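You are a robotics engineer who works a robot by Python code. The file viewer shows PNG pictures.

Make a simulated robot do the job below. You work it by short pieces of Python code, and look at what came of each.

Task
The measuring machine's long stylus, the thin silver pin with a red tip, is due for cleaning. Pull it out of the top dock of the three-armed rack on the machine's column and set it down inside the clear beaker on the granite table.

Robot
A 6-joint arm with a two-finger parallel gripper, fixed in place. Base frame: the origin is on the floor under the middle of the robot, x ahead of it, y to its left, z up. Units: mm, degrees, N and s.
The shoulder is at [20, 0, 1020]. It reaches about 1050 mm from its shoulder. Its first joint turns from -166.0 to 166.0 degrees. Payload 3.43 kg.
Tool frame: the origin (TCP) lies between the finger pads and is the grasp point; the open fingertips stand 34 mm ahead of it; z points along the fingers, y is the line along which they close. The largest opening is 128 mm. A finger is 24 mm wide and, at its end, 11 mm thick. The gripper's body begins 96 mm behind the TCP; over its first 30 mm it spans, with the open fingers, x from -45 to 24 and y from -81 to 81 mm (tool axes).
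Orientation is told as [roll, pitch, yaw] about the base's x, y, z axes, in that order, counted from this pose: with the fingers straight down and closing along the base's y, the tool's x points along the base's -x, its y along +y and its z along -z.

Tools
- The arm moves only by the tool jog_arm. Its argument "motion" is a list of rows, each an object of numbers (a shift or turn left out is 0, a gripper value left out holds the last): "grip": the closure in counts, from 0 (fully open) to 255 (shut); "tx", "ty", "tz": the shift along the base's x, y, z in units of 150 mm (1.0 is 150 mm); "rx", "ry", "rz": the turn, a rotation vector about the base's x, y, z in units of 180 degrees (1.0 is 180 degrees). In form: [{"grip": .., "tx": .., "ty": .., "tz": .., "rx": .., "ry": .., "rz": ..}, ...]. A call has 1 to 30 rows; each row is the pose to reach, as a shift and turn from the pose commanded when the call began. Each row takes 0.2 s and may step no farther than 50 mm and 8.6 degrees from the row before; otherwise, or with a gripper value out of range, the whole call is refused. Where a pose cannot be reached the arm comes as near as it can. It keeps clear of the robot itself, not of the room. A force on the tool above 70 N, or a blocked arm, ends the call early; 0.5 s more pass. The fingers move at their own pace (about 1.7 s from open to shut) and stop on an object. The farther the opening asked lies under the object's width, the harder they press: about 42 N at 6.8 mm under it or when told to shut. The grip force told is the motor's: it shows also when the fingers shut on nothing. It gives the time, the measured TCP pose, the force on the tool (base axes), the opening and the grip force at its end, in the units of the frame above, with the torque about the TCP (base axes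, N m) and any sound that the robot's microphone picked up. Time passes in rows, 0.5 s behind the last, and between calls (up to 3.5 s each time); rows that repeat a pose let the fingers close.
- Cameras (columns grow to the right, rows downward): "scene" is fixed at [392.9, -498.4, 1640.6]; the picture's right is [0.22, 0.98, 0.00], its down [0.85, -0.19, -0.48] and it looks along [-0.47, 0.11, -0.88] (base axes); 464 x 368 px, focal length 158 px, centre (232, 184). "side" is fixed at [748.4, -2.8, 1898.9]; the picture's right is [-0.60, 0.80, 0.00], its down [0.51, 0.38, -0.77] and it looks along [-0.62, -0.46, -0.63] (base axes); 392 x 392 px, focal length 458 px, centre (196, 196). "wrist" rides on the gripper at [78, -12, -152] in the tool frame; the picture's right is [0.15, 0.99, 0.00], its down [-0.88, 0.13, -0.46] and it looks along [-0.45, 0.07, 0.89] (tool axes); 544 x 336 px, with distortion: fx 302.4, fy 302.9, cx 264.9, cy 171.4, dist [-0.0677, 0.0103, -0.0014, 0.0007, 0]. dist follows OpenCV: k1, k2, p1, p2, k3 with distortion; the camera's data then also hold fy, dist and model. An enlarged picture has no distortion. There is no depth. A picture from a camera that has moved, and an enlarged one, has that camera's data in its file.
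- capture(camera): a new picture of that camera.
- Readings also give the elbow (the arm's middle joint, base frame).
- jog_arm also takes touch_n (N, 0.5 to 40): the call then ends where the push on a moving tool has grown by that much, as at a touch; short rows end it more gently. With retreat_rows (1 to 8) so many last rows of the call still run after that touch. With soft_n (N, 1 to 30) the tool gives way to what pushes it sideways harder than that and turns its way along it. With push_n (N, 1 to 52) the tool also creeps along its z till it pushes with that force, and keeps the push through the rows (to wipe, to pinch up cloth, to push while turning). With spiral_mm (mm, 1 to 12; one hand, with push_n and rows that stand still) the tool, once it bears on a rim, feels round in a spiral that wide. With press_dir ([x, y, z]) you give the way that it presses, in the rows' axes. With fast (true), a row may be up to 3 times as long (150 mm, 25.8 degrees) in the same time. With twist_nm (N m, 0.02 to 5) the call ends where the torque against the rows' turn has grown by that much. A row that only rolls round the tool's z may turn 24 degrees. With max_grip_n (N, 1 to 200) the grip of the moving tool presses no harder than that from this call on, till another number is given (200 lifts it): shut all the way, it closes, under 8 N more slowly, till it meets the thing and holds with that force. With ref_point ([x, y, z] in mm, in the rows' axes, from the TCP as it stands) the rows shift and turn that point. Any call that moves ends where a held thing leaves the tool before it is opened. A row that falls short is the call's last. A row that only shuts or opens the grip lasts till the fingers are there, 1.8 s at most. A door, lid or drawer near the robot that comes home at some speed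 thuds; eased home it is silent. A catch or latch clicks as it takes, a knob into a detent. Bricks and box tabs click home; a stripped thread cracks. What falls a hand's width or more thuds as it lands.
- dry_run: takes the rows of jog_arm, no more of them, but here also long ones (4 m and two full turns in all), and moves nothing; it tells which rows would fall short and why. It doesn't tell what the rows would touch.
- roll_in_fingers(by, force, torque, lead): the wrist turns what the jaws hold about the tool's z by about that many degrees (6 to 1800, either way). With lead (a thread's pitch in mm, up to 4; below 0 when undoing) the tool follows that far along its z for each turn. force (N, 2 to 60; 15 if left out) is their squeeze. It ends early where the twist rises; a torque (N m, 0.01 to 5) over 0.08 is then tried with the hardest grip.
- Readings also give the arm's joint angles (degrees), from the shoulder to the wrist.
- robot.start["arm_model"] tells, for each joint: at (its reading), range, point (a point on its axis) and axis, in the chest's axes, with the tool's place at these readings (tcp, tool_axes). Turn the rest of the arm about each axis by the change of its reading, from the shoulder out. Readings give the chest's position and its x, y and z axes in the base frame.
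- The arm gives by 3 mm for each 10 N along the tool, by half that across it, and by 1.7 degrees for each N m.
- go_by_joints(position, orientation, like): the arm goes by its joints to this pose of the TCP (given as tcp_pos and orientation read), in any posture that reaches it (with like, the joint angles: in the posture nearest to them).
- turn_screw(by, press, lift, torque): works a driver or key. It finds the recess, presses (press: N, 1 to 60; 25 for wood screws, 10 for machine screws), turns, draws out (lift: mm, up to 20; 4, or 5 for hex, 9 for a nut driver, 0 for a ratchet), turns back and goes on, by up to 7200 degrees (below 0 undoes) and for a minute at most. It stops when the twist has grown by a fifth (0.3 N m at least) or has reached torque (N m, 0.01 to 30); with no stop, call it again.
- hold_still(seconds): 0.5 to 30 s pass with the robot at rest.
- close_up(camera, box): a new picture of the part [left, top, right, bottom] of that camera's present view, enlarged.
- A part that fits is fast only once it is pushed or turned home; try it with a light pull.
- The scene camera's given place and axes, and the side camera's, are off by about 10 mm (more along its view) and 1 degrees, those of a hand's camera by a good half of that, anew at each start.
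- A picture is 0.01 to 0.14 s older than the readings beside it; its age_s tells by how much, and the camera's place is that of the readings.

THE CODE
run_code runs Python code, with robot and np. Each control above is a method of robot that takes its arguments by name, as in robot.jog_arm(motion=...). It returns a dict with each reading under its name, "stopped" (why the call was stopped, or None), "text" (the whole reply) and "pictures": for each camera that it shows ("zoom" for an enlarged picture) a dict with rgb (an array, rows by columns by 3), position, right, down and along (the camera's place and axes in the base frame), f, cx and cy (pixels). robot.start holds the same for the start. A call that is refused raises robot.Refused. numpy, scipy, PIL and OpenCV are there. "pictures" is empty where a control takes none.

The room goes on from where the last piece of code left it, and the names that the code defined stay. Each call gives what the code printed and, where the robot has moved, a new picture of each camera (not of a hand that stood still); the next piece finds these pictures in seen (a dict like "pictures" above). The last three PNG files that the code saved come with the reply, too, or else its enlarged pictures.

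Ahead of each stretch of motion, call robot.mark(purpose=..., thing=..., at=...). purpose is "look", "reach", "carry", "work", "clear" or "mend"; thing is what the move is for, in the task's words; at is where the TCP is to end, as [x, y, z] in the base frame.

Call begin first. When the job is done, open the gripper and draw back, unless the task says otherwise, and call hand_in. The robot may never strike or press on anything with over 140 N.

Request:
begin()

```text
The code runs in /workdir/runs/start0.
time: 0.0
tcp_pos: [328.7, -70.7, 1282.1]
orientation: [0.0, -0.1, -0.1]
contact_force: [0.8, -0.1, -0.3]
torque: [-0.06, 0.01, 0.03]
opening: 127.9
gripper_force: 0.2
joint angles: [12.9, -15.8, 0.0, 94.2, 0.1, 101.6, -12.9]
elbow: [-47.7, 13.8, 1412.5]
chest position: [0.7, -0.7, 1017.9]
chest axes: [[1.0, 0.0, -0.0001], [0.0, 1.0, 0.0], [0.0001, 0.0, 1.0]]
at 0 s; pictures: scene, wrist, side
```

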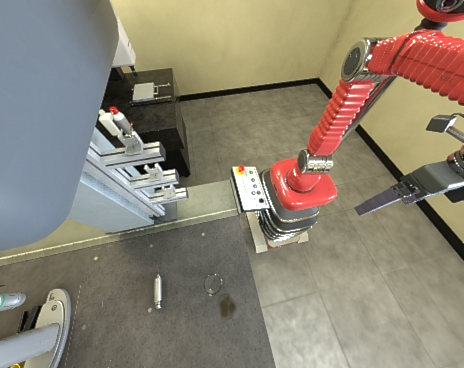

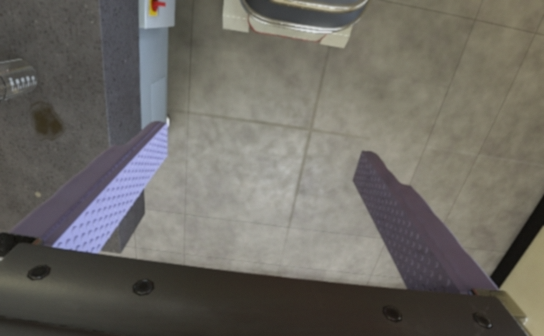

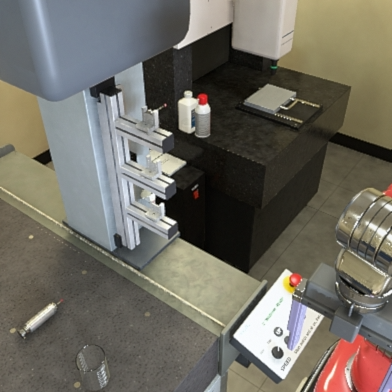

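```python
print(robot.start.keys())
print(robot.start['arm_model'])
for k,v in robot.start['pictures'].items():
    print(k,{a:b for a,b in v.items() if a!='rgb'})
z1=robot.close_up(camera='side',box=[90,70,210,190])
z2=robot.close_up(camera='scene',box=[85,95,200,225])
z3=robot.close_up(camera='side',box=[120,85,185,150])
for z in (z1,z2,z3):
    print({a:(b if a!='rgb' else b.shape) for a,b in z['pictures']['zoom'].items()})
```

```text
dict_keys(['stopped', 'text', 'time', 'tcp_pos', 'orientation', 'contact_force', 'torque', 'opening', 'gripper_force', 'joint angles', 'elbow', 'chest position', 'chest axes', 'pictures', 'arm_model'])
{'at': [12.85, -15.81, 0.0, 94.15, 0.13, 101.56, -12.86], 'range': [[-164.0, 164.0], [-84.0, 118.0], [0.0, 0.0], [2.0, 147.0], [-164.0, 164.0], [-115.0, 115.0], [-172.0, 172.0]], 'point': [[19.9, 0.0, -173.5], [19.9, 0.0, 1.5], [-11.9, 7.2, 116.5], [-48.4, 15.5, 395.7], [66.4, -10.6, 460.9], [327.2, -70.1, 516.1], [327.3, -70.0, 446.1]], 'axis': [[0.0001, 0.0, -1.0], [0.2224, 0.9749, 0.0], [0.0, 0.0, 0.0], [0.2224, 0.9749, 0.0], [0.9548, -0.2179, 0.2021], [0.222, 0.9751, 0.0023], [0.0023, 0.0019, -1.0]], 'slides': [False, False, False, False, False, False, False], 'tcp': [327.7, -69.7, 265.1], 'tool_axes': [[-1.0, -0.0006, -0.0023], [-0.0006, 1.0, 0.0019], [0.0023, 0.0019, -1.0]]}
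scene {'position': array([ 392.9, -498.4, 1640.6]), 'right': array([0.2201, 0.9755, 0.    ]), 'down': array([ 0.8547, -0.1929, -0.4819]), 'along': array([-0.4701,  0.1061, -0.8762]), 'f': 157.8, 'cx': 232.0, 'cy': 184.0, 'age_s': 0.063}
wrist {'position': array([ 250.1,  -82.3, 1434.4]), 'right': array([-0.1481,  0.9889,  0.0022]), 'down': array([0.8794, 0.1307, 0.4578]), 'along': array([ 0.4524,  0.0698, -0.8891]), 'f': 302.4, 'cx': 264.9, 'cy': 171.4, 'fy': 302.9, 'dist': array([-0.0677,  0.0103, -0.0014,  0.0007,  0.    ]), 'model': 'radial', 'age_s': 0.024}
side {'position': array([ 748.4,   -2.8, 1898.9]), 'right': array([-0.5986,  0.801 ,  0.    ]), 'down': array([ 0.5073,  0.3791, -0.7739]), 'along': array([-0.6199, -0.4633, -0.6333]), 'f': 458.0, 'cx': 196.0, 'cy': 196.0, 'age_s': 0.113}
{'position': array([ 748.4,   -2.8, 1898.9]), 'right': array([-0.5986,  0.801 ,  0.    ]), 'down': array([ 0.5073,  0.3791, -0.7739]), 'along': array([-0.6199, -0.4633, -0.6333]), 'f': 1496.2, 'cx': 346.3, 'cy': 411.6, 'age_s': 0.113, 'rgb': (392, 392, 3)}
{'position': array([ 392.9, -498.4, 1640.6]), 'right': array([0.2201, 0.9755, 0.    ]), 'down': array([ 0.8547, -0.1929, -0.4819]), 'along': array([-0.4701,  0.1061, -0.8762]), 'f': 446.7, 'cx': 485.4, 'cy': 251.9, 'age_s': 0.063, 'rgb': (368, 464, 3)}
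{'position': array([ 748.4,   -2.8, 1898.9]), 'right': array([-0.5986,  0.801 ,  0.    ]), 'down': array([ 0.5073,  0.3791, -0.7739]), 'along': array([-0.6199, -0.4633, -0.6333]), 'f': 2762.2, 'cx': 458.3, 'cy': 669.4, 'age_s': 0.113, 'rgb': (392, 392, 3)}
at 0 s; pictures: 002_zoom.png, 003_zoom.png, 004_zoom.png
```

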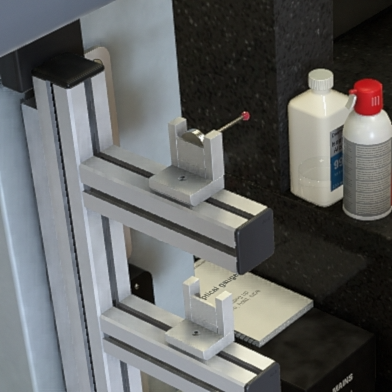

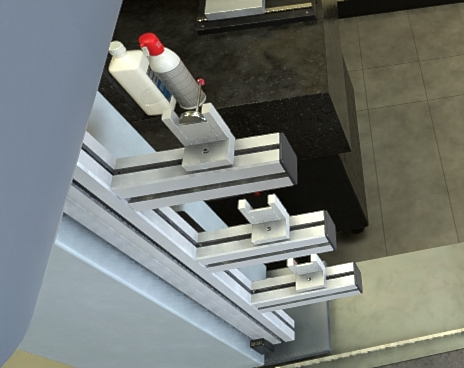

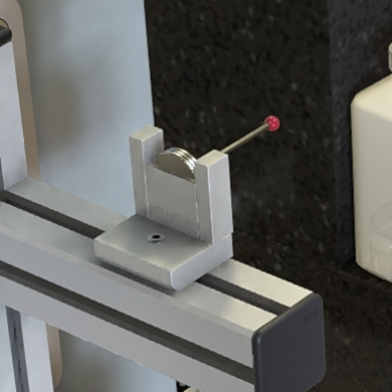

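```python
from PIL import Image
import cv2
def cu(cam,box,name=None,scale=2):
    z=robot.close_up(camera=cam,box=box)['pictures']['zoom']
    if name:
        im=Image.fromarray(z['rgb'].astype(np.uint8))
        im.resize((im.width*scale,im.height*scale),Image.BICUBIC).save(name)
    return z
A=cu('scene',[114,114,154,154],'a.png')
B=cu('side',[135,95,175,135],'b.png')
C=cu('scene',[130,240,270,350],'c.png')
for z in (A,B,C): print(z['f'],z['cx'],z['cy'],z['rgb'].shape)
```

```text
1451.8 1133.6 644.0 (368, 464, 3)
4488.5 597.8 989.8 (392, 392, 3)
523.0 338.1 -183.9 (368, 464, 3)
at 0 s; pictures: a.png, b.png, c.png
```

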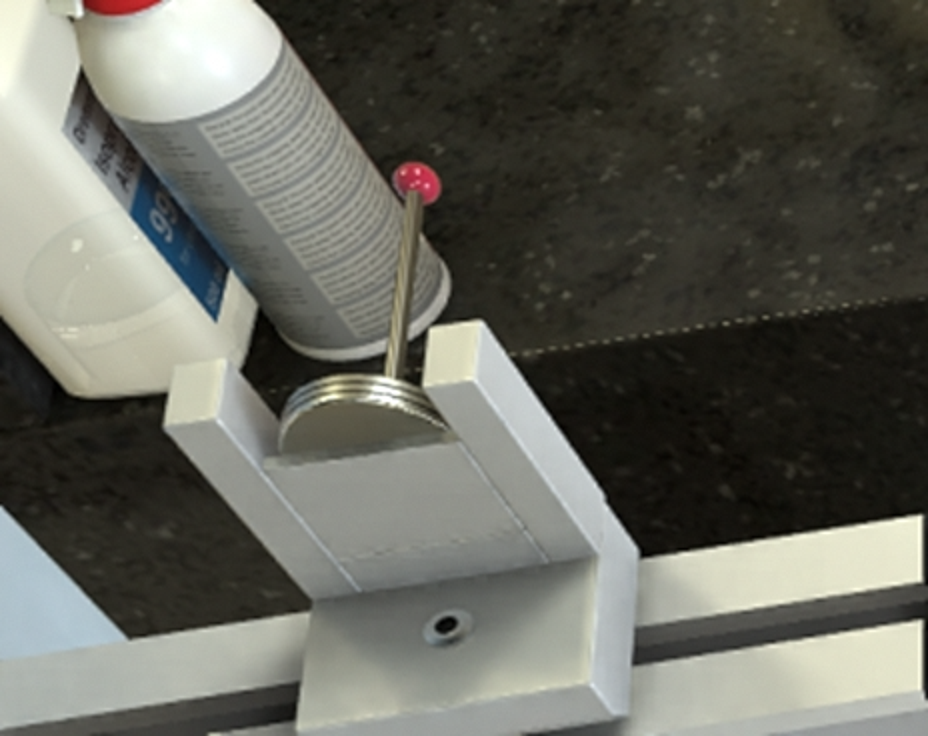

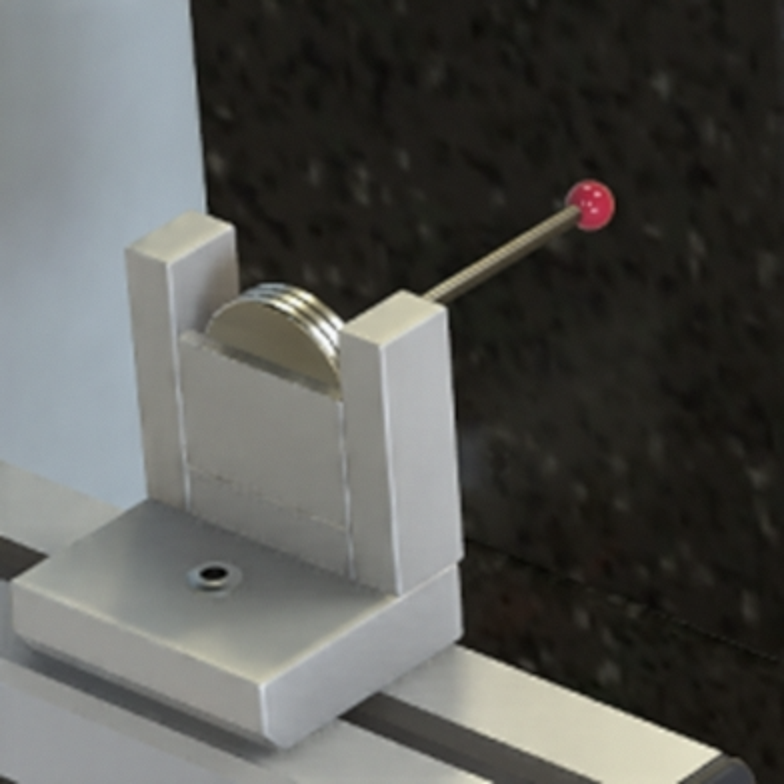

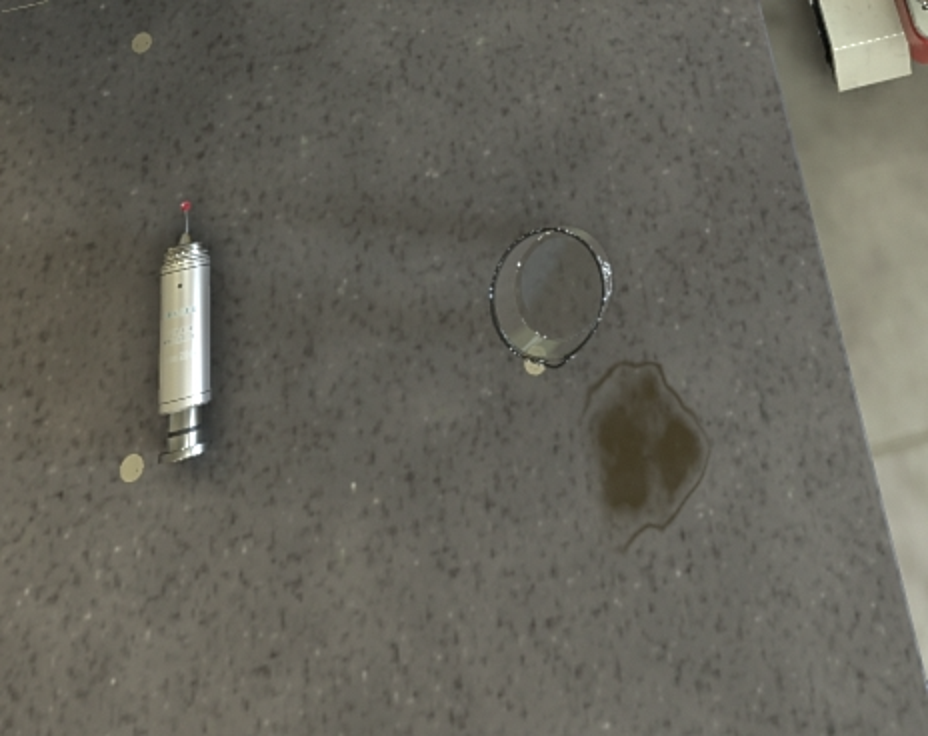

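```python
np.set_printoptions(precision=1,suppress=True)
def ray(c,uv,s=1):
    u,v=uv[0]/s,uv[1]/s
    if 'dist' in c:
        K=np.array([[c['f'],0,c['cx']],[0,c['fy'],c['cy']],[0,0,1]])
        x,y=cv2.undistortPoints(np.array([[[u,v]]],float),K,np.array(c['dist']))[0,0]
    else:
        x,y=(u-c['cx'])/c['f'],(v-c['cy'])/c['f']
    d=np.array(c['along'])+x*np.array(c['right'])+y*np.array(c['down'])
    return np.array(c['position'],float),d/np.linalg.norm(d)
def tri(*rs):
    M=np.zeros((3,3));b=np.zeros(3)
    for p,d in rs:
        P=np.eye(3)-np.outer(d,d);M+=P;b+=P@p
    x=np.linalg.solve(M,b)
    return x,[round(float(np.linalg.norm(np.cross(x-p,d))),1) for p,d in rs]
def proj(c,X,s=1):
    d=np.array(X,float)-c['position']
    z=d@c['along'];x=d@c['right']/z;y=d@c['down']/z
    if 'dist' in c:
        K=np.array([[c['f'],0,c['cx']],[0,c['fy'],c['cy']],[0,0,1]])
        return cv2.projectPoints(np.array([[x,y,1.]]),np.zeros(3),np.zeros(3),K,np.array(c['dist']))[0][0,0]*s
    return np.array([c['cx']+c['f']*x,c['cy']+c['f']*y])*s
def onz(r,z):
    p,d=r;return p+d*(z-p[2])/d[2]
pairs={'ball':((417,184),(591,205)),
'postR front-right top':((474,378),(383,346)),
'postR front-left top':((424,386),(341,329)),
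'postR back-right top':((483,320),(446,306)),
'postR back-left top':((431,327),(403,290)),
'postL front-left top':((164,425),(126,250)),
'postL front-right top':((215,417),(166,265)),
'postL back-right top':((227,358),(234,226)),
'postL back-left top':((174,366),(194,211)),
'screw':((446,625),(213,574)),
'base front right top':((590,683),(263,684)),
'postR front-right bot':((596,556),(398,596)),
'postL front-left bot':((313,599),(149,498)),
'wall top left':((272,468),(183,343)),
}
for k,(a,b) in pairs.items():
    print(k,*tri(ray(A,a,2),ray(B,b,2)))
D=cu('side',[0,280,130,392],'a.png')
E=cu('side',[0,0,392,392],'b.png')
F=cu('scene',[0,0,464,368],'c.png')
```

```text
ball [ -51.9 -705.4 1322.4] [9.1, 9.1]
postR front-right top [  17.8 -681.2 1341. ] [9.1, 9.1]
postR front-left top [  18.  -688.  1341.1] [9.1, 9.1]
postR back-right top [   5.5 -681.1 1340.9] [9.2, 9.2]
postR back-left top [   5.  -688.6 1340.6] [9.1, 9.1]
postL front-left top [  18.8 -723.3 1341.5] [8.8, 8.8]
postL front-right top [  19.1 -716.2 1341.8] [8.8, 8.8]
postL back-right top [   4.9 -717.2 1340.4] [9.1, 9.1]
postL back-left top [   3.7 -725.3 1339.5] [9.1, 9.1]
screw [  35.5 -697.8 1311.8] [9.0, 9.0]
base front right top [  51.  -676.3 1311. ] [9.2, 9.2]
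postR front-right bot [  21.9 -678.9 1308.3] [9.3, 9.3]
postL front-left bot [  23.9 -719.1 1310.1] [9.0, 9.0]
wall top left [  20.5 -713.3 1332.5] [8.8, 8.8]
at 0 s; pictures: a.png, b.png, c.png
```

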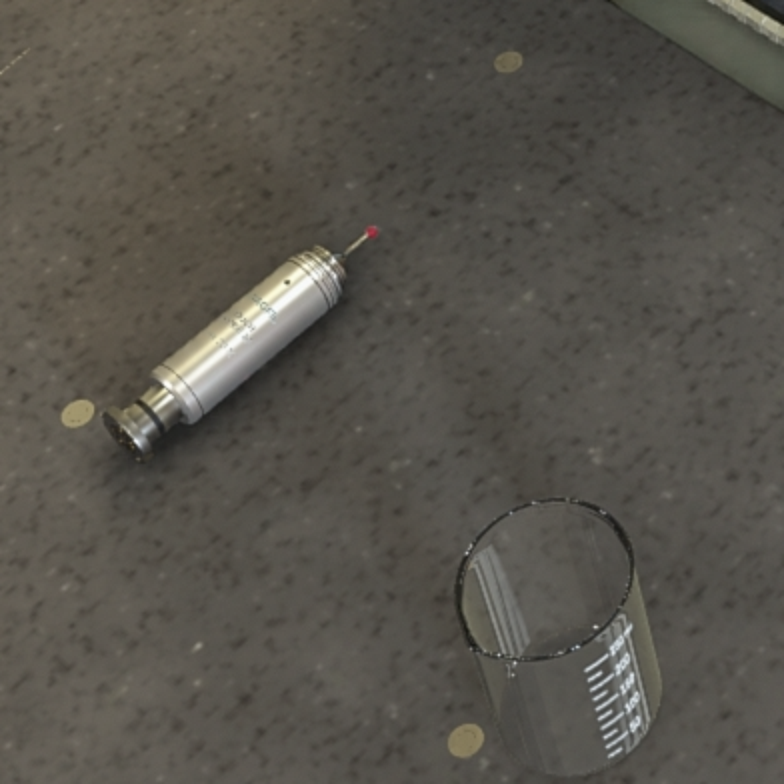

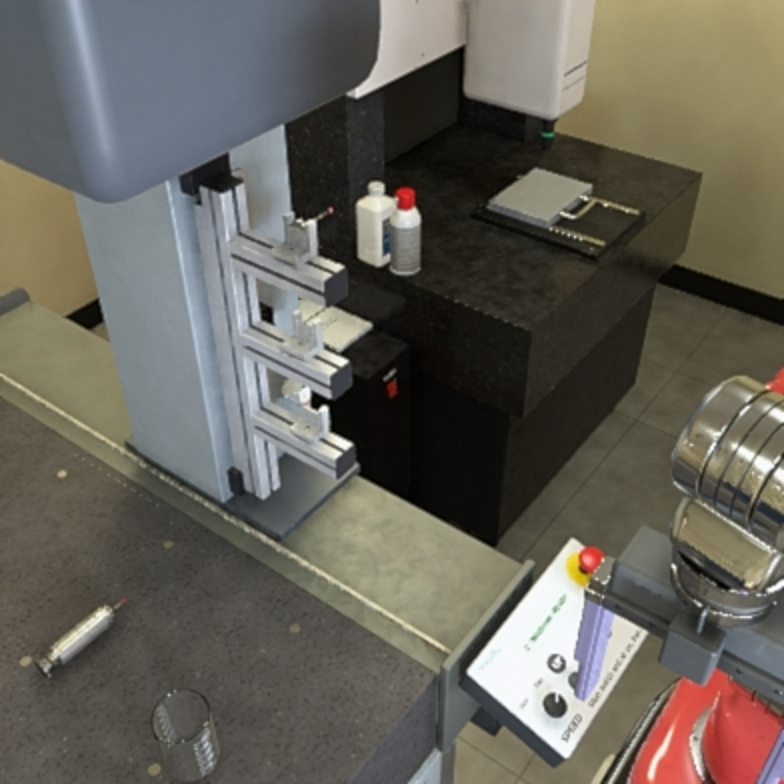

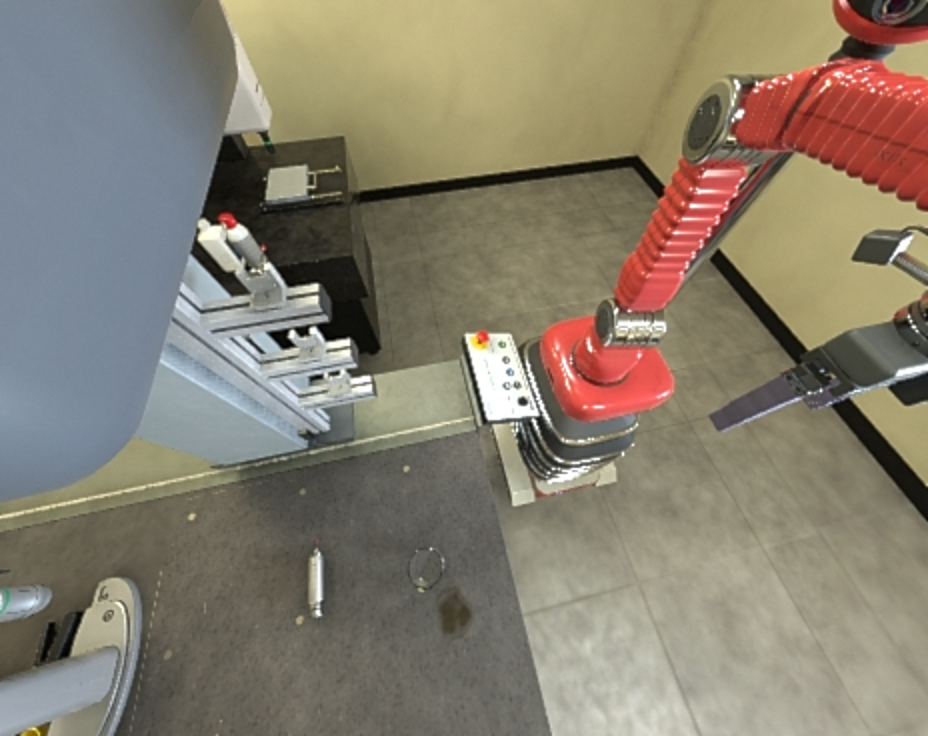

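```python
G=cu('scene',[140,158,180,198],'a.png')
H=cu('side',[135,140,175,180],'b.png')
I=cu('side',[135,185,175,225],'c.png')
for k,(a,b) in {'probe tip':((185,206),(372,232)),'dot1':((132,467),(78,413)),'dot2':((142,42),(508,62)),'dot3':((534,364),(466,740)),'rim c':((548,296),(546,579))}.items():
    print(k,*tri(ray(C,a,2),ray(D,b,2)))
```

```text
probe tip [ 313.2 -824.7  817.1] [5.9, 5.9]
dot1 [ 455.  -865.1  800.1] [4.3, 4.3]
dot2 [ 194.4 -860.9  806.2] [5.9, 5.9]
dot3 [ 456.  -606.7  791.4] [7.1, 7.1]
rim c [ 416.3 -580.3  887.7] [7.1, 7.1]
at 0 s; pictures: a.png, b.png, c.png
```

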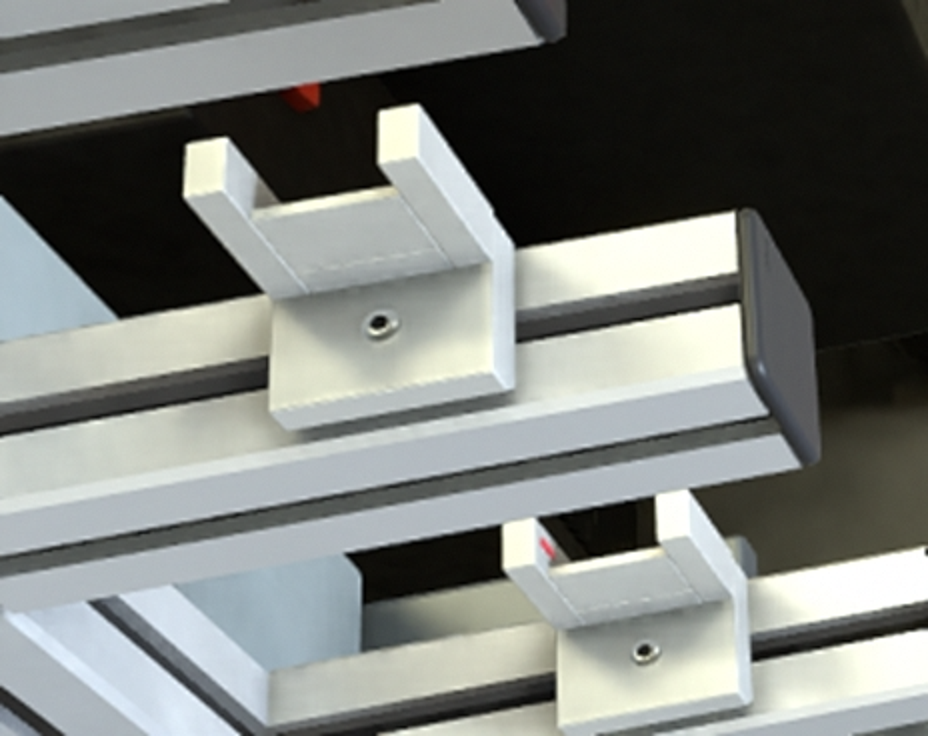

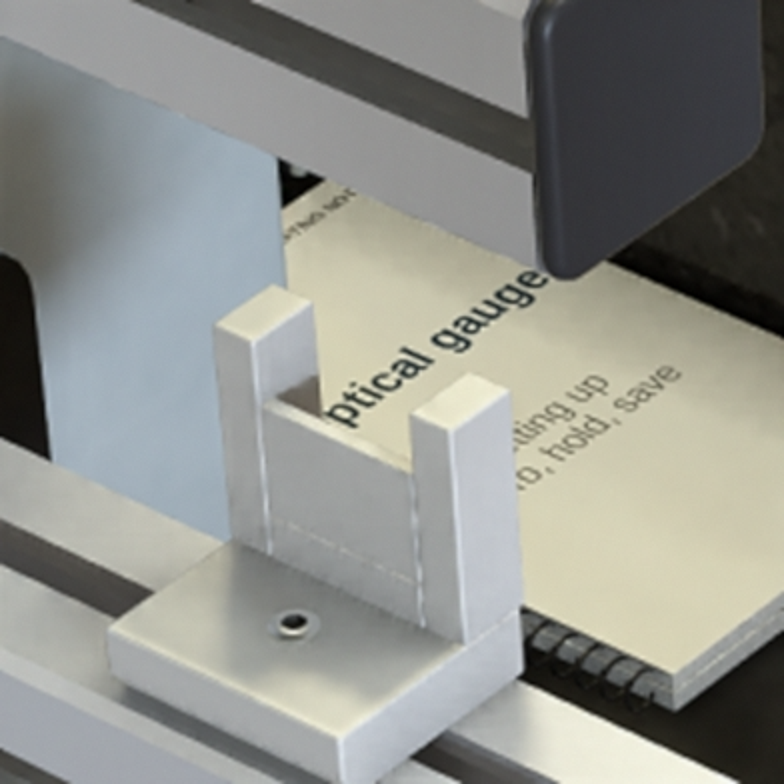

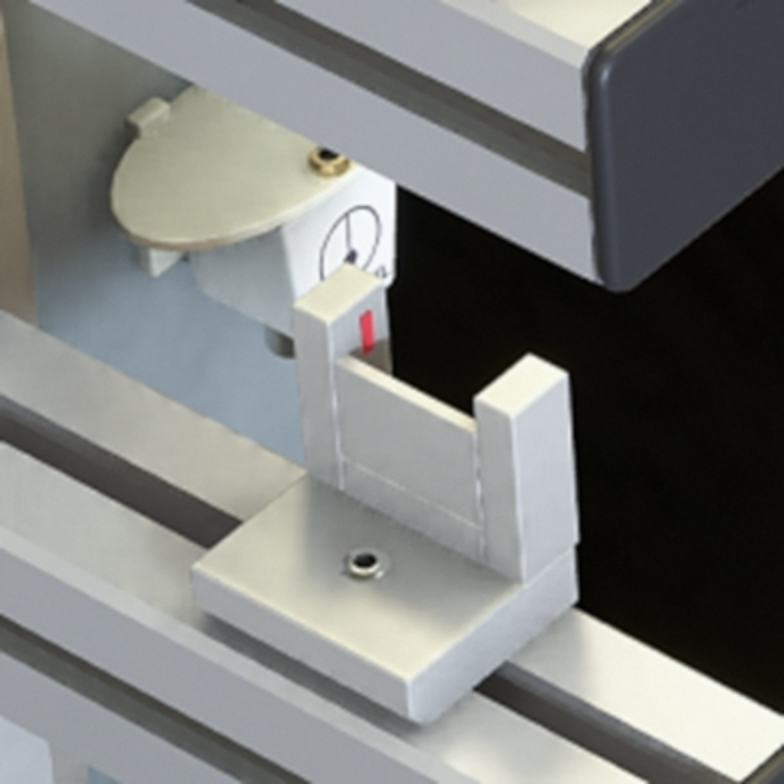

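```python
J=cu('scene',[344,105,464,225],'a.png')
K=cu('side',[272,255,392,392],'b.png')
W0=robot.capture(camera='wrist')['pictures']['wrist']
def sv(c,name,s=2):
    im=Image.fromarray(c['rgb'].astype(np.uint8)); im.resize((im.width*s,im.height*s),Image.BICUBIC).save(name)
sv(W0,'c.png')
```

```text
at 0 s; pictures: a.png, b.png, c.png
```

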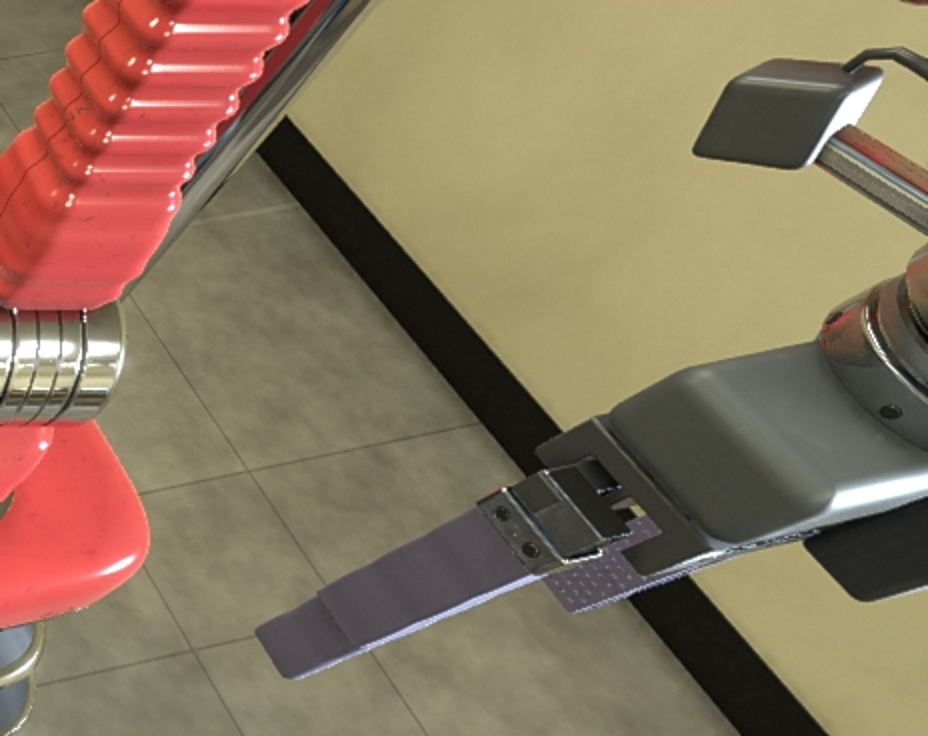

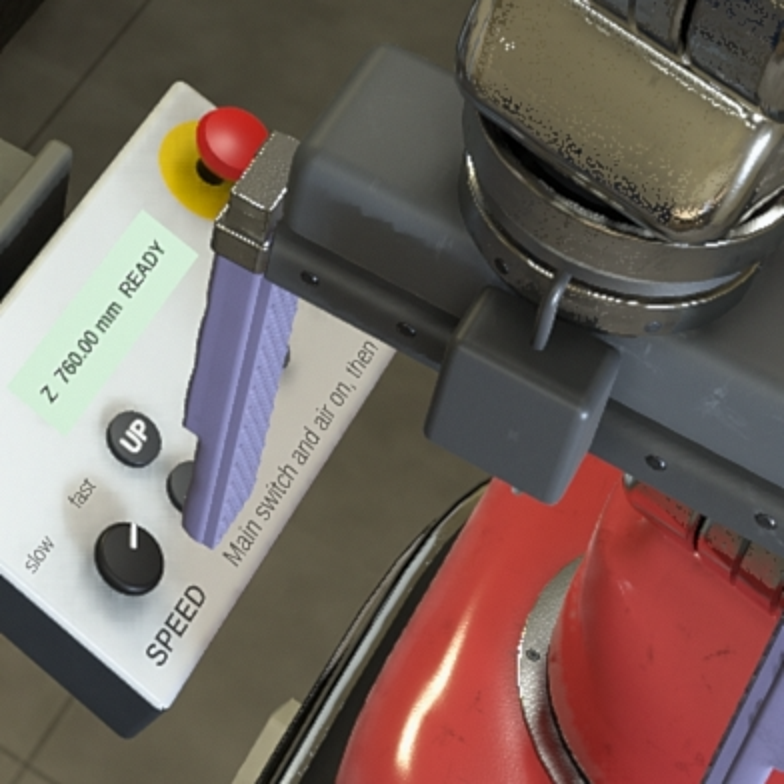

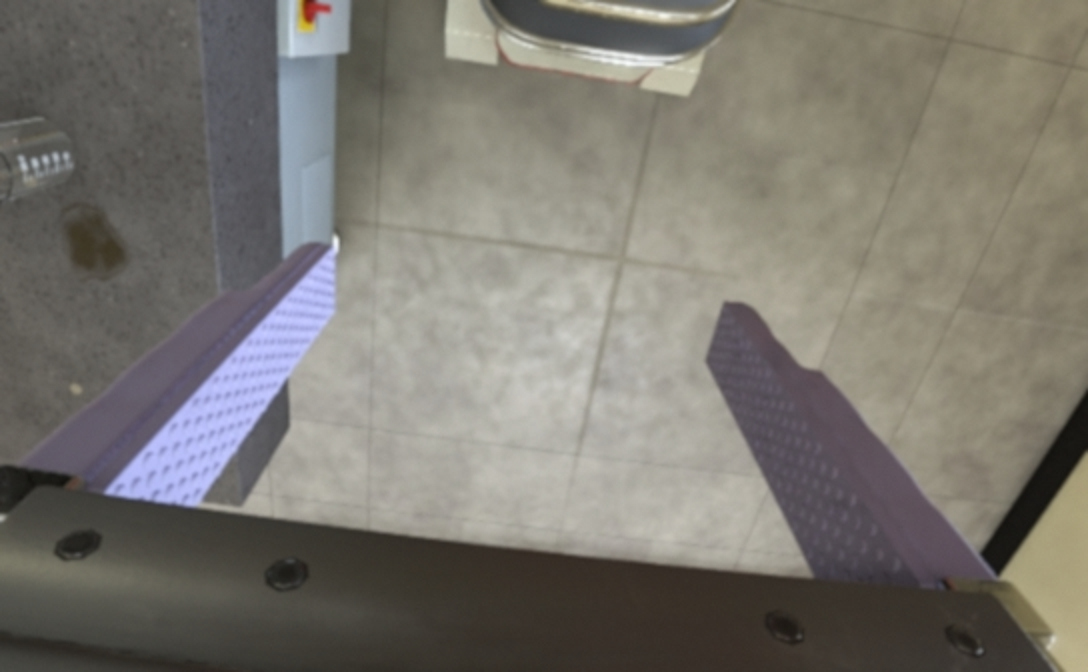

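```python
from scipy.spatial.transform import Rotation as Rot
R0=np.diag([-1.,1,-1])
def Rof(o): return Rot.from_euler('xyz',o,degrees=True).as_matrix()@R0
def oOf(R): return Rot.from_matrix(R@R0.T).as_euler('xyz',degrees=True)
def onplane(r,p0,n):
    p,d=r;n=np.array(n,float);return p+d*((np.array(p0)-p)@n)/(d@n)
P=np.array(robot.start['tcp_pos']);R=Rof(robot.start['orientation'])
print('wrist: left finger')
for uv in [(335,246),(335,313),(106,492),(196,505),(260,425),(220,370)]:
    print(uv,R.T@(onplane(ray(W0,uv,2),P-64*R[:,1],R[:,1])-P))
print('right')
for uv in [(724,302),(706,359),(813,577),(915,583)]:
    print(uv,R.T@(onplane(ray(W0,uv,2),P+64*R[:,1],R[:,1])-P))
for x in (12,-12):
  for y in (-64,64): print(x,y,proj(W0,P+R@[x,y,34],2))
print('scene')
for uv in [(254,630),(286,679),(318,593),(360,649),(478,508),(531,573)]:
    print(uv,R.T@(onplane(ray(J,uv,2),P-75*R[:,1],R[:,1])-P))
print('side')
for uv in [(184,535),(212,548),(198,435),(184,427),(215,258),(266,276),(238,440)]:
    print(uv,R.T@(onplane(ray(K,uv,2),P-12*R[:,0],R[:,0])-P))
am=robot.start['arm_model'];chest=np.array(robot.start['chest position'])
def fk(q,all=False):
    T=np.eye(4);pts=[]
    for i in range(7):
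        a=np.array(am['axis'][i]);p=np.array(am['point'][i])
        pts.append((T@np.r_[p,1])[:3]+chest)
        if np.linalg.norm(a)<.5: continue
        Rr=Rot.from_rotvec(a/np.linalg.norm(a)*np.radians(q[i]-am['at'][i])).as_matrix()
        M=np.eye(4);M[:3,:3]=Rr;M[:3,3]=p-Rr@p;T=T@M
    pos=(T@np.r_[am['tcp'],1])[:3]+chest
    Rt=T[:3,:3]@np.array(am['tool_axes']).T
    return (pos,Rt,pts) if all else (pos,Rt)
from scipy.optimize import least_squares
idx=[0,1,3,4,5,6];rg=np.array(am['range'])[idx]
def ik(pos,Rt,q0):
    def f(x):
        q=np.zeros(7);q[idx]=x;p,Rr=fk(q)
        return np.r_[p-pos,300*Rot.from_matrix(Rr@Rt.T).as_rotvec()]
    s=least_squares(f,np.clip(np.array(q0)[idx],rg[:,0]+.01,rg[:,1]-.01),bounds=(rg[:,0],rg[:,1]))
    q=np.zeros(7);q[idx]=s.x;return q,np.linalg.norm(s.fun)
def Rgr(a,sgn=1):
    a=np.radians(a);z=np.array([np.cos(a),-np.sin(a),0]);x=sgn*np.array([np.sin(a),np.cos(a),0])
    return np.c_[x,np.cross(z,x),z]
for a in (10,15,20,25,30):
  for sg in (1,-1):
    Rt=Rgr(a,sg);tip=np.array([-8,-703,1322.]);p=tip-34*Rt[:,2]
    for dx in (0,-50):
        q,e=ik(p+[dx,0,0],Rt,[110,50,0,40,-90,100,0]);q2,e2=ik(p+[dx,0,0],Rt,[110,50,0,40,90,100,0])
        print(a,sg,dx,q,round(e,1),q2,round(e2,1))
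```

```text
wrist: left finger
(335, 246) [  9.6 -64.   32.8]
(335, 313) [-14.4 -64.   33.4]
(106, 492) [ 11.7 -64.  -86.8]
(196, 505) [-11.3 -64.  -64.3]
(260, 425) [-14.8 -64.  -32. ]
(220, 370) [ 10.6 -64.  -49. ]
right
(724, 302) [10.2 64.  30.4]
(706, 359) [-11.4  64.   30.2]
(813, 577) [-14.   64.  -62.8]
(915, 583) [  8.8  64.  -84.4]
12 -64 [336.2 237.6]
12 64 [722.5 292.8]
-12 -64 [335.6 305.7]
-12 64 [702.7 355.3]
scene
(254, 630) [  8.4 -75.   43.6]
(286, 679) [-14.4 -75.   43.1]
(318, 593) [  9.6 -75.    4.4]
(360, 649) [-15.1 -75.    2.8]
(478, 508) [  9.9 -75.  -69.1]
(531, 573) [-14.6 -75.  -69.4]
side
(184, 535) [-12.  -59.2  20.4]
(212, 548) [-12.  -50.9  18.8]
(198, 435) [-12.  -61.4 -24. ]
(184, 427) [-12.  -65.5 -24. ]
(215, 258) [-12.  -66.8 -93.5]
(266, 276) [-12.  -53.4 -96.8]
(238, 440) [-12.  -50.8 -31.1]
10 1 0 [115.3  48.4   0.   37.5  91.1 105.3   4.2] 0.0 [115.3  48.4   0.   37.5  91.1 105.3   4.2] 0.0
10 1 -50 [118.8  62.2   0.   11.4  95.5 108.   17.3] 0.2 [118.8  62.2   0.   11.4  95.5 108.   17.3] 0.2
10 -1 0 [  89.6   42.6    0.    84.  -164.   115.  -172. ] 546.9 [115.5  41.2   0.   53.4  90.4 103.2 172. ] 32.7
10 -1 -50 [ 104.3   82.2    0.     2.  -164.   115.  -136.7] 550.8 [119.2  43.6   0.   50.1  90.8 105.7 172. ] 44.4
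15 1 0 [115.8  41.9   0.   49.1  89.8 100.8  -1. ] 0.0 [115.8  41.9   0.   49.1  89.8 100.8  -1. ] 0.0
15 1 -50 [119.4  48.1   0.   38.1  91.  104.4   3.9] 0.0 [119.4  48.1   0.   38.1  91.  104.4   3.9] 0.0
15 -1 0 [  89.6   39.9    0.    90.  -164.   115.  -172. ] 546.5 [115.9  38.4   0.   57.3  90.2  99.5 172. ] 21.2
15 -1 -50 [  93.7   42.6    0.    84.3 -164.   115.  -172. ] 546.9 [119.6  41.1   0.   53.6  90.5 102.2 172. ] 32.1
20 1 0 [116.1  36.7   0.   58.   89.5  96.1  -4.7] 0.0 [116.1  36.7   0.   58.   89.5  96.1  -4.7] 0.0
20 1 -50 [119.8  41.6   0.   49.5  89.8  99.8  -1.2] 0.0 [119.8  41.6   0.   49.5  89.8  99.8  -1.2] 0.0
20 -1 0 [  89.6   37.8    0.    94.9 -164.   115.  -172. ] 546.3 [116.1  35.3   0.   61.5  90.   95.5 172. ] 10.7
20 -1 -50 [  93.7   40.     0.    90.1 -164.   115.  -172. ] 546.6 [119.9  38.2   0.   57.5  90.3  98.5 172. ] 20.7
25 1 0 [116.2  32.1   0.   65.6  89.8  91.2  -7.6] 0.0 [116.2  32.1   0.   65.6  89.8  91.2  -7.6] 0.0
25 1 -50 [120.1  36.4   0.   58.4  89.6  95.1  -4.9] 0.0 [120.1  36.4   0.   58.4  89.6  95.1  -4.9] 0.0
25 -1 0 [  89.7   36.1    0.    99.1 -164.   115.  -172. ] 546.3 [116.2  31.9   0.   65.9  89.9  91.2 172. ] 1.2
25 -1 -50 [  93.8   38.     0.    94.9 -164.   115.  -172. ] 546.5 [120.1  35.1   0.   61.7  90.1  94.5 172. ] 10.2
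30 1 0 [116.2  27.8   0.   72.2  90.7  86.3 -10.1] 0.0 [116.2  27.8   0.   72.2  90.7  86.3 -10.1] 0.0
30 1 -50 [120.2  31.8   0.   65.9  90.   90.2  -7.8] 0.0 [120.2  31.8   0.   65.9  90.   90.2  -7.8] 0.0
30 -1 0 [  89.8   34.7    0.   102.9 -164.   115.  -172. ] 546.7 [116.2  27.8   0.   72.2  90.7  86.3 169.9] 0.0
30 -1 -50 [  93.8   36.3    0.    99.1 -164.   115.  -172. ] 546.6 [120.2  31.8   0.   66.1  90.   90.1 172. ] 0.7
at 0 s; pictures: none, as the robot has not moved
```

```python
def plane_of(c,a,b,s=2):
    p,d1=ray(c,a,s);_,d2=ray(c,b,s);n=np.cross(d1,d2);return p,n/np.linalg.norm(n)
p1,n1=plane_of(F,(226,130),(150,390))
for uv in [(140,192),(240,146),(340,99)]:
    print('cover edge',onplane(ray(E,uv,2),p1,n1))
print('arm end top',*tri(ray(F,(321,284),2),ray(E,(346,265),2)))
Z1=z1['pictures']['zoom'];Z2=z2['pictures']['zoom']
print('arm end top back',*tri(ray(Z2,(282,132)),ray(Z1,(272,208))))
print('arm root top front',*tri(ray(Z2,(110,176)),ray(Z1,(80,163))))
print('estop',*tri(ray(F,(482,337),2),ray(E,(590,558),2)))
L=cu('scene',[170,160,280,250],'a.png')
M=cu('side',[130,220,330,392],'b.png')
N=cu('scene',[198,268,230,300],'c.png')
```

```text
cover edge [ 310.7 -595.5 1539.8]
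cover edge [ 189.  -597.3 1536.6]
cover edge [  42.8 -597.  1535.1]
arm end top [  16.8 -627.7 1302.4] [10.9, 10.9]
arm end top back [  10.3 -631.2 1295.9] [9.4, 9.4]
arm root top front [  54.5 -783.2 1309. ] [3.2, 3.2]
estop [-157.8 -314.2  816.5] [10.9, 10.9]
at 0 s; pictures: a.png, b.png, c.png
```

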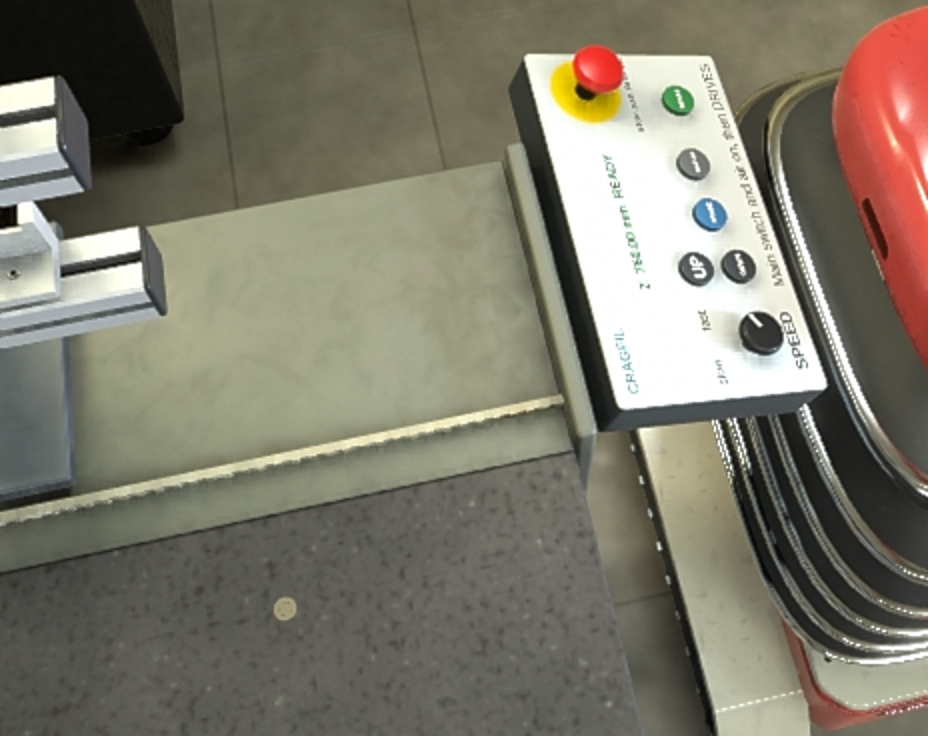

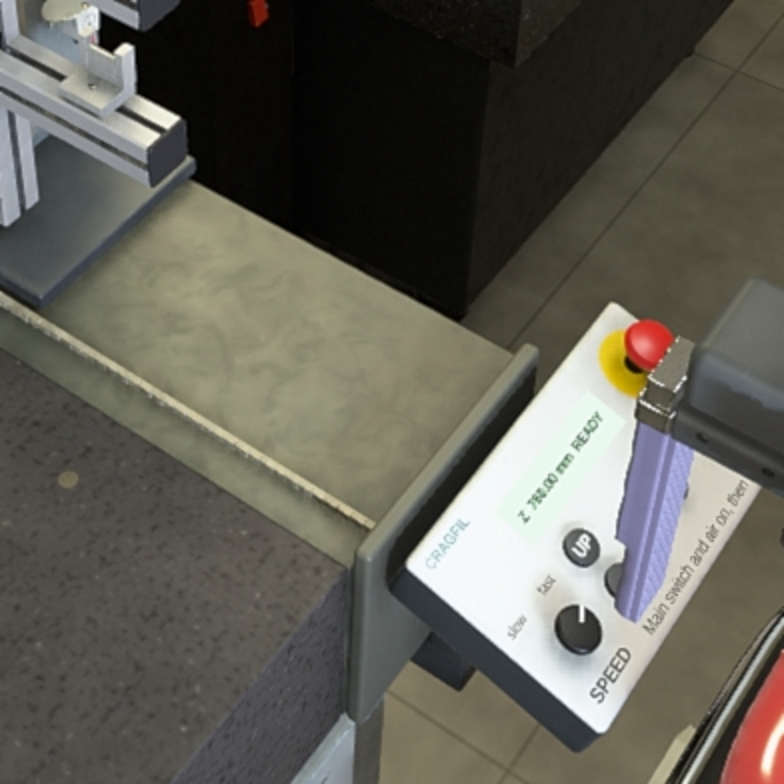

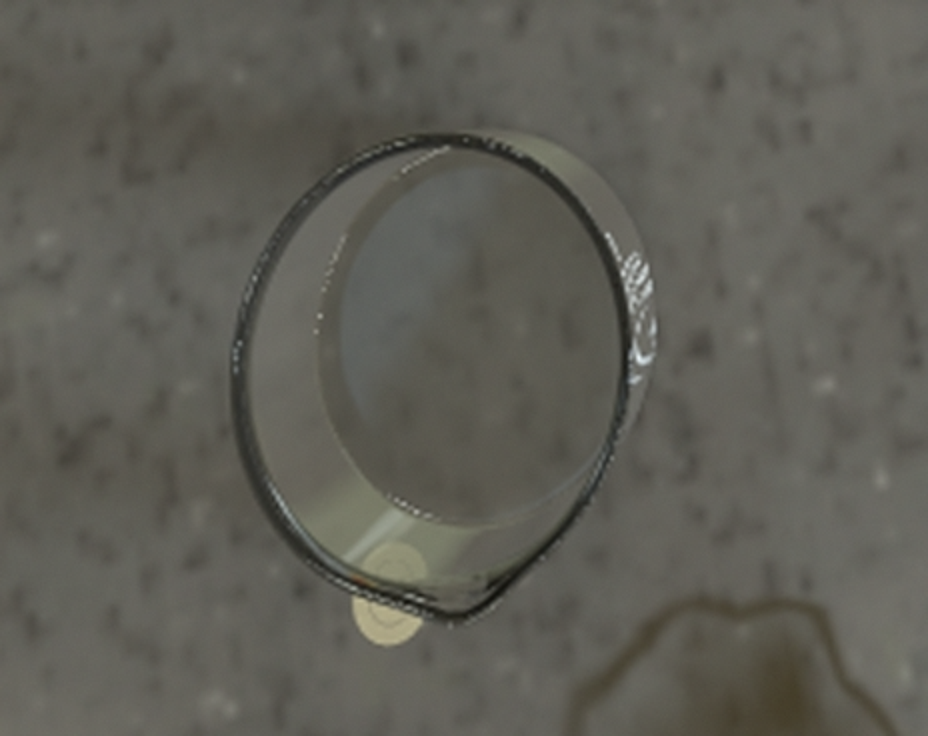

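```python
def corr(c,d):
    c=dict(c);Rr=Rot.from_rotvec(np.radians(d[3:6])).as_matrix()
    c['position']=np.array(c['position'])+d[:3]
    for k in('right','down','along'): c[k]=Rr@np.array(c[k])
    return c
obs={}
for k,(a,b) in pairs.items(): obs[k]=[('scene',A,a),('side',B,b)]
for k,(a,b) in {'probe tip':((185,206),(372,232)),'dot1':((132,467),(78,413)),'dot2':((142,42),(508,62))}.items(): obs[k]=[('scene',C,a),('side',D,b)]
obs['dot3']=[('scene',N,(389,605)),('side',D,(466,740))]
for k,(a,b) in {'dot4':((285,608),(68,480)),'up':((696,269),(581,547)),'estop':((598,68),(649,342)),'pc':((620,409),(406,567)),'pc2':((526,56),(613,303)),'pc3':((827,388),(603,733)),'tc':((572,452),(347,568))}.items(): obs[k]=[('scene',L,a),('side',M,b)]
obs['screw2']=[('scene',G,(379,323)),('side',H,(293,622))]
obs['screw3']=[('scene',G,(645,651)),('side',I,(365,562))]
known=[('scene',J,(254,630),P+R@[12,-75,34]),('scene',J,(286,679),P+R@[-12,-75,34]),('scene',J,(568,613),P+R@[-12,64,34]),
('side',K,(184,535),P+R@[-12,-75,34]),('side',K,(214,549),P+R@[-12,-64,34])]
names=list(obs)
X0=np.array([tri(*[ray(c,uv,2) for _,c,uv in obs[k]])[0] for k in names])
def res(x):
    d={'scene':x[:6],'side':x[6:12]};X=dict(zip(names,x[12:].reshape(-1,3)));r=[]
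    cc={}
    for k in names:
        for n,c,uv in obs[k]:
            if id(c) not in cc: cc[id(c)]=corr(c,d[n])
            r+=list((proj(cc[id(c)],X[k],2)-uv)/1.5)
    for n,c,uv,Xk in known: r+=list((proj(corr(c,d[n]),Xk,2)-uv)/4)
    for n in d: r+=list(d[n][:3]/8)+list(d[n][3:]/0.7)
    zs=np.array([X[k][2] for k in('dot1','dot2','dot3','dot4','tc')]);r+=list((zs-zs.mean())/.5)
    r+=list((X['screw'][:2]-X['screw2'][:2])/.7)+list((X['screw3'][:2]-X['screw2'][:2])/.7)
    return np.array(r)
s=least_squares(res,np.r_[np.zeros(12),X0.ravel()],loss='soft_l1')
dcam={'scene':s.x[:6],'side':s.x[6:12]};XX=dict(zip(names,s.x[12:].reshape(-1,3)))
with np.printoptions(precision=2): print(dcam,s.cost)
for k in names: print(k,XX[k])
print(s.fun[-31:])
rimN=[(440,139),(330,185),(262,275),(238,375),(265,495),(335,578),(560,537),(612,440),(625,330),(600,240),(530,165)]
rimD=[(562,500),(505,516),(468,553),(459,595),(475,645),(530,659),(590,640),(625,600),(633,560),(610,517)]
def rr(x):
    return [np.linalg.norm(onz(ray(corr(c,dcam[n]),uv,2),x[2])[:2]-x[:2])-x[3] for n,c,l in(('scene',N,rimN),('side',D,rimD)) for uv in l]
sb=least_squares(rr,[416,-580,890,35]);print('rim',sb.x,sb.fun)
```

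```text
{'scene': array([-1.35, -0.  , 10.95, -0.09,  0.04,  0.22]), 'side': array([  3.33, -10.5 ,  -6.  ,  -0.22,  -0.18,   0.03])} 10.639107607272013
ball [ -33.5 -701.7 1336.9]
postR front-right top [  30.3 -680.7 1351.9]
postR front-left top [  30.3 -687.6 1351.9]
postR back-right top [  19.6 -679.8 1352.8]
postR back-left top [  19.  -687.2 1352.4]
postL front-left top [  30.2 -723.  1351.6]
postL front-right top [  30.8 -715.8 1352. ]
postL back-right top [  18.5 -715.5 1352. ]
postL back-left top [  17.1 -723.6 1350.9]
screw [  41.9 -701.6 1318.1]
base front right top [  56.5 -680.6 1316.7]
postR front-right bot [  30.4 -681.3 1316.4]
postL front-left bot [  30.5 -722.7 1316.4]
wall top left [  30.7 -714.1 1341.6]
probe tip [ 314.8 -838.5  808.4]
dot1 [ 459.  -877.8  793.9]
dot2 [ 193.2 -877.8  793.9]
dot3 [ 460.4 -612.7  793.9]
dot4 [ 193.9 -612.2  793.8]
up [  15.  -283.7  786.2]
estop [-147.2 -320.   829.8]
pc [ 114.  -369.   804.5]
pc2 [-185.4 -368.2  807.4]
pc3 [ 114.4 -209.   755.5]
tc [ 133.  -406.2  793.8]
screw2 [  41.9 -701.4 1174. ]
screw3 [  41.6 -701.3 1025.5]
[-0.1 -0.3  0.1  0.4 -0.1  0.5 -0.6 -1.3  0.9  0.6 -0.2 -0.   1.4 -0.1
  0.1  0.3  0.4 -1.3 -0.8 -0.3 -0.3  0.   0.   0.   0.2 -0.1 -0.2  0.1
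 -0.2 -0.4  0.2]
rim [ 419.8 -587.1  889.1   34.8] [ 0.2 -0.4 -0.4 -0.3 -0.6 -0.1 -0.2 -0.7 -0.4 -0.  -0.1  0.6  0.6  0.3
 -0.9  1.8  0.   0.2  0.1  0.1  0.2]
at 0 s; pictures: none, as the robot has not moved
```

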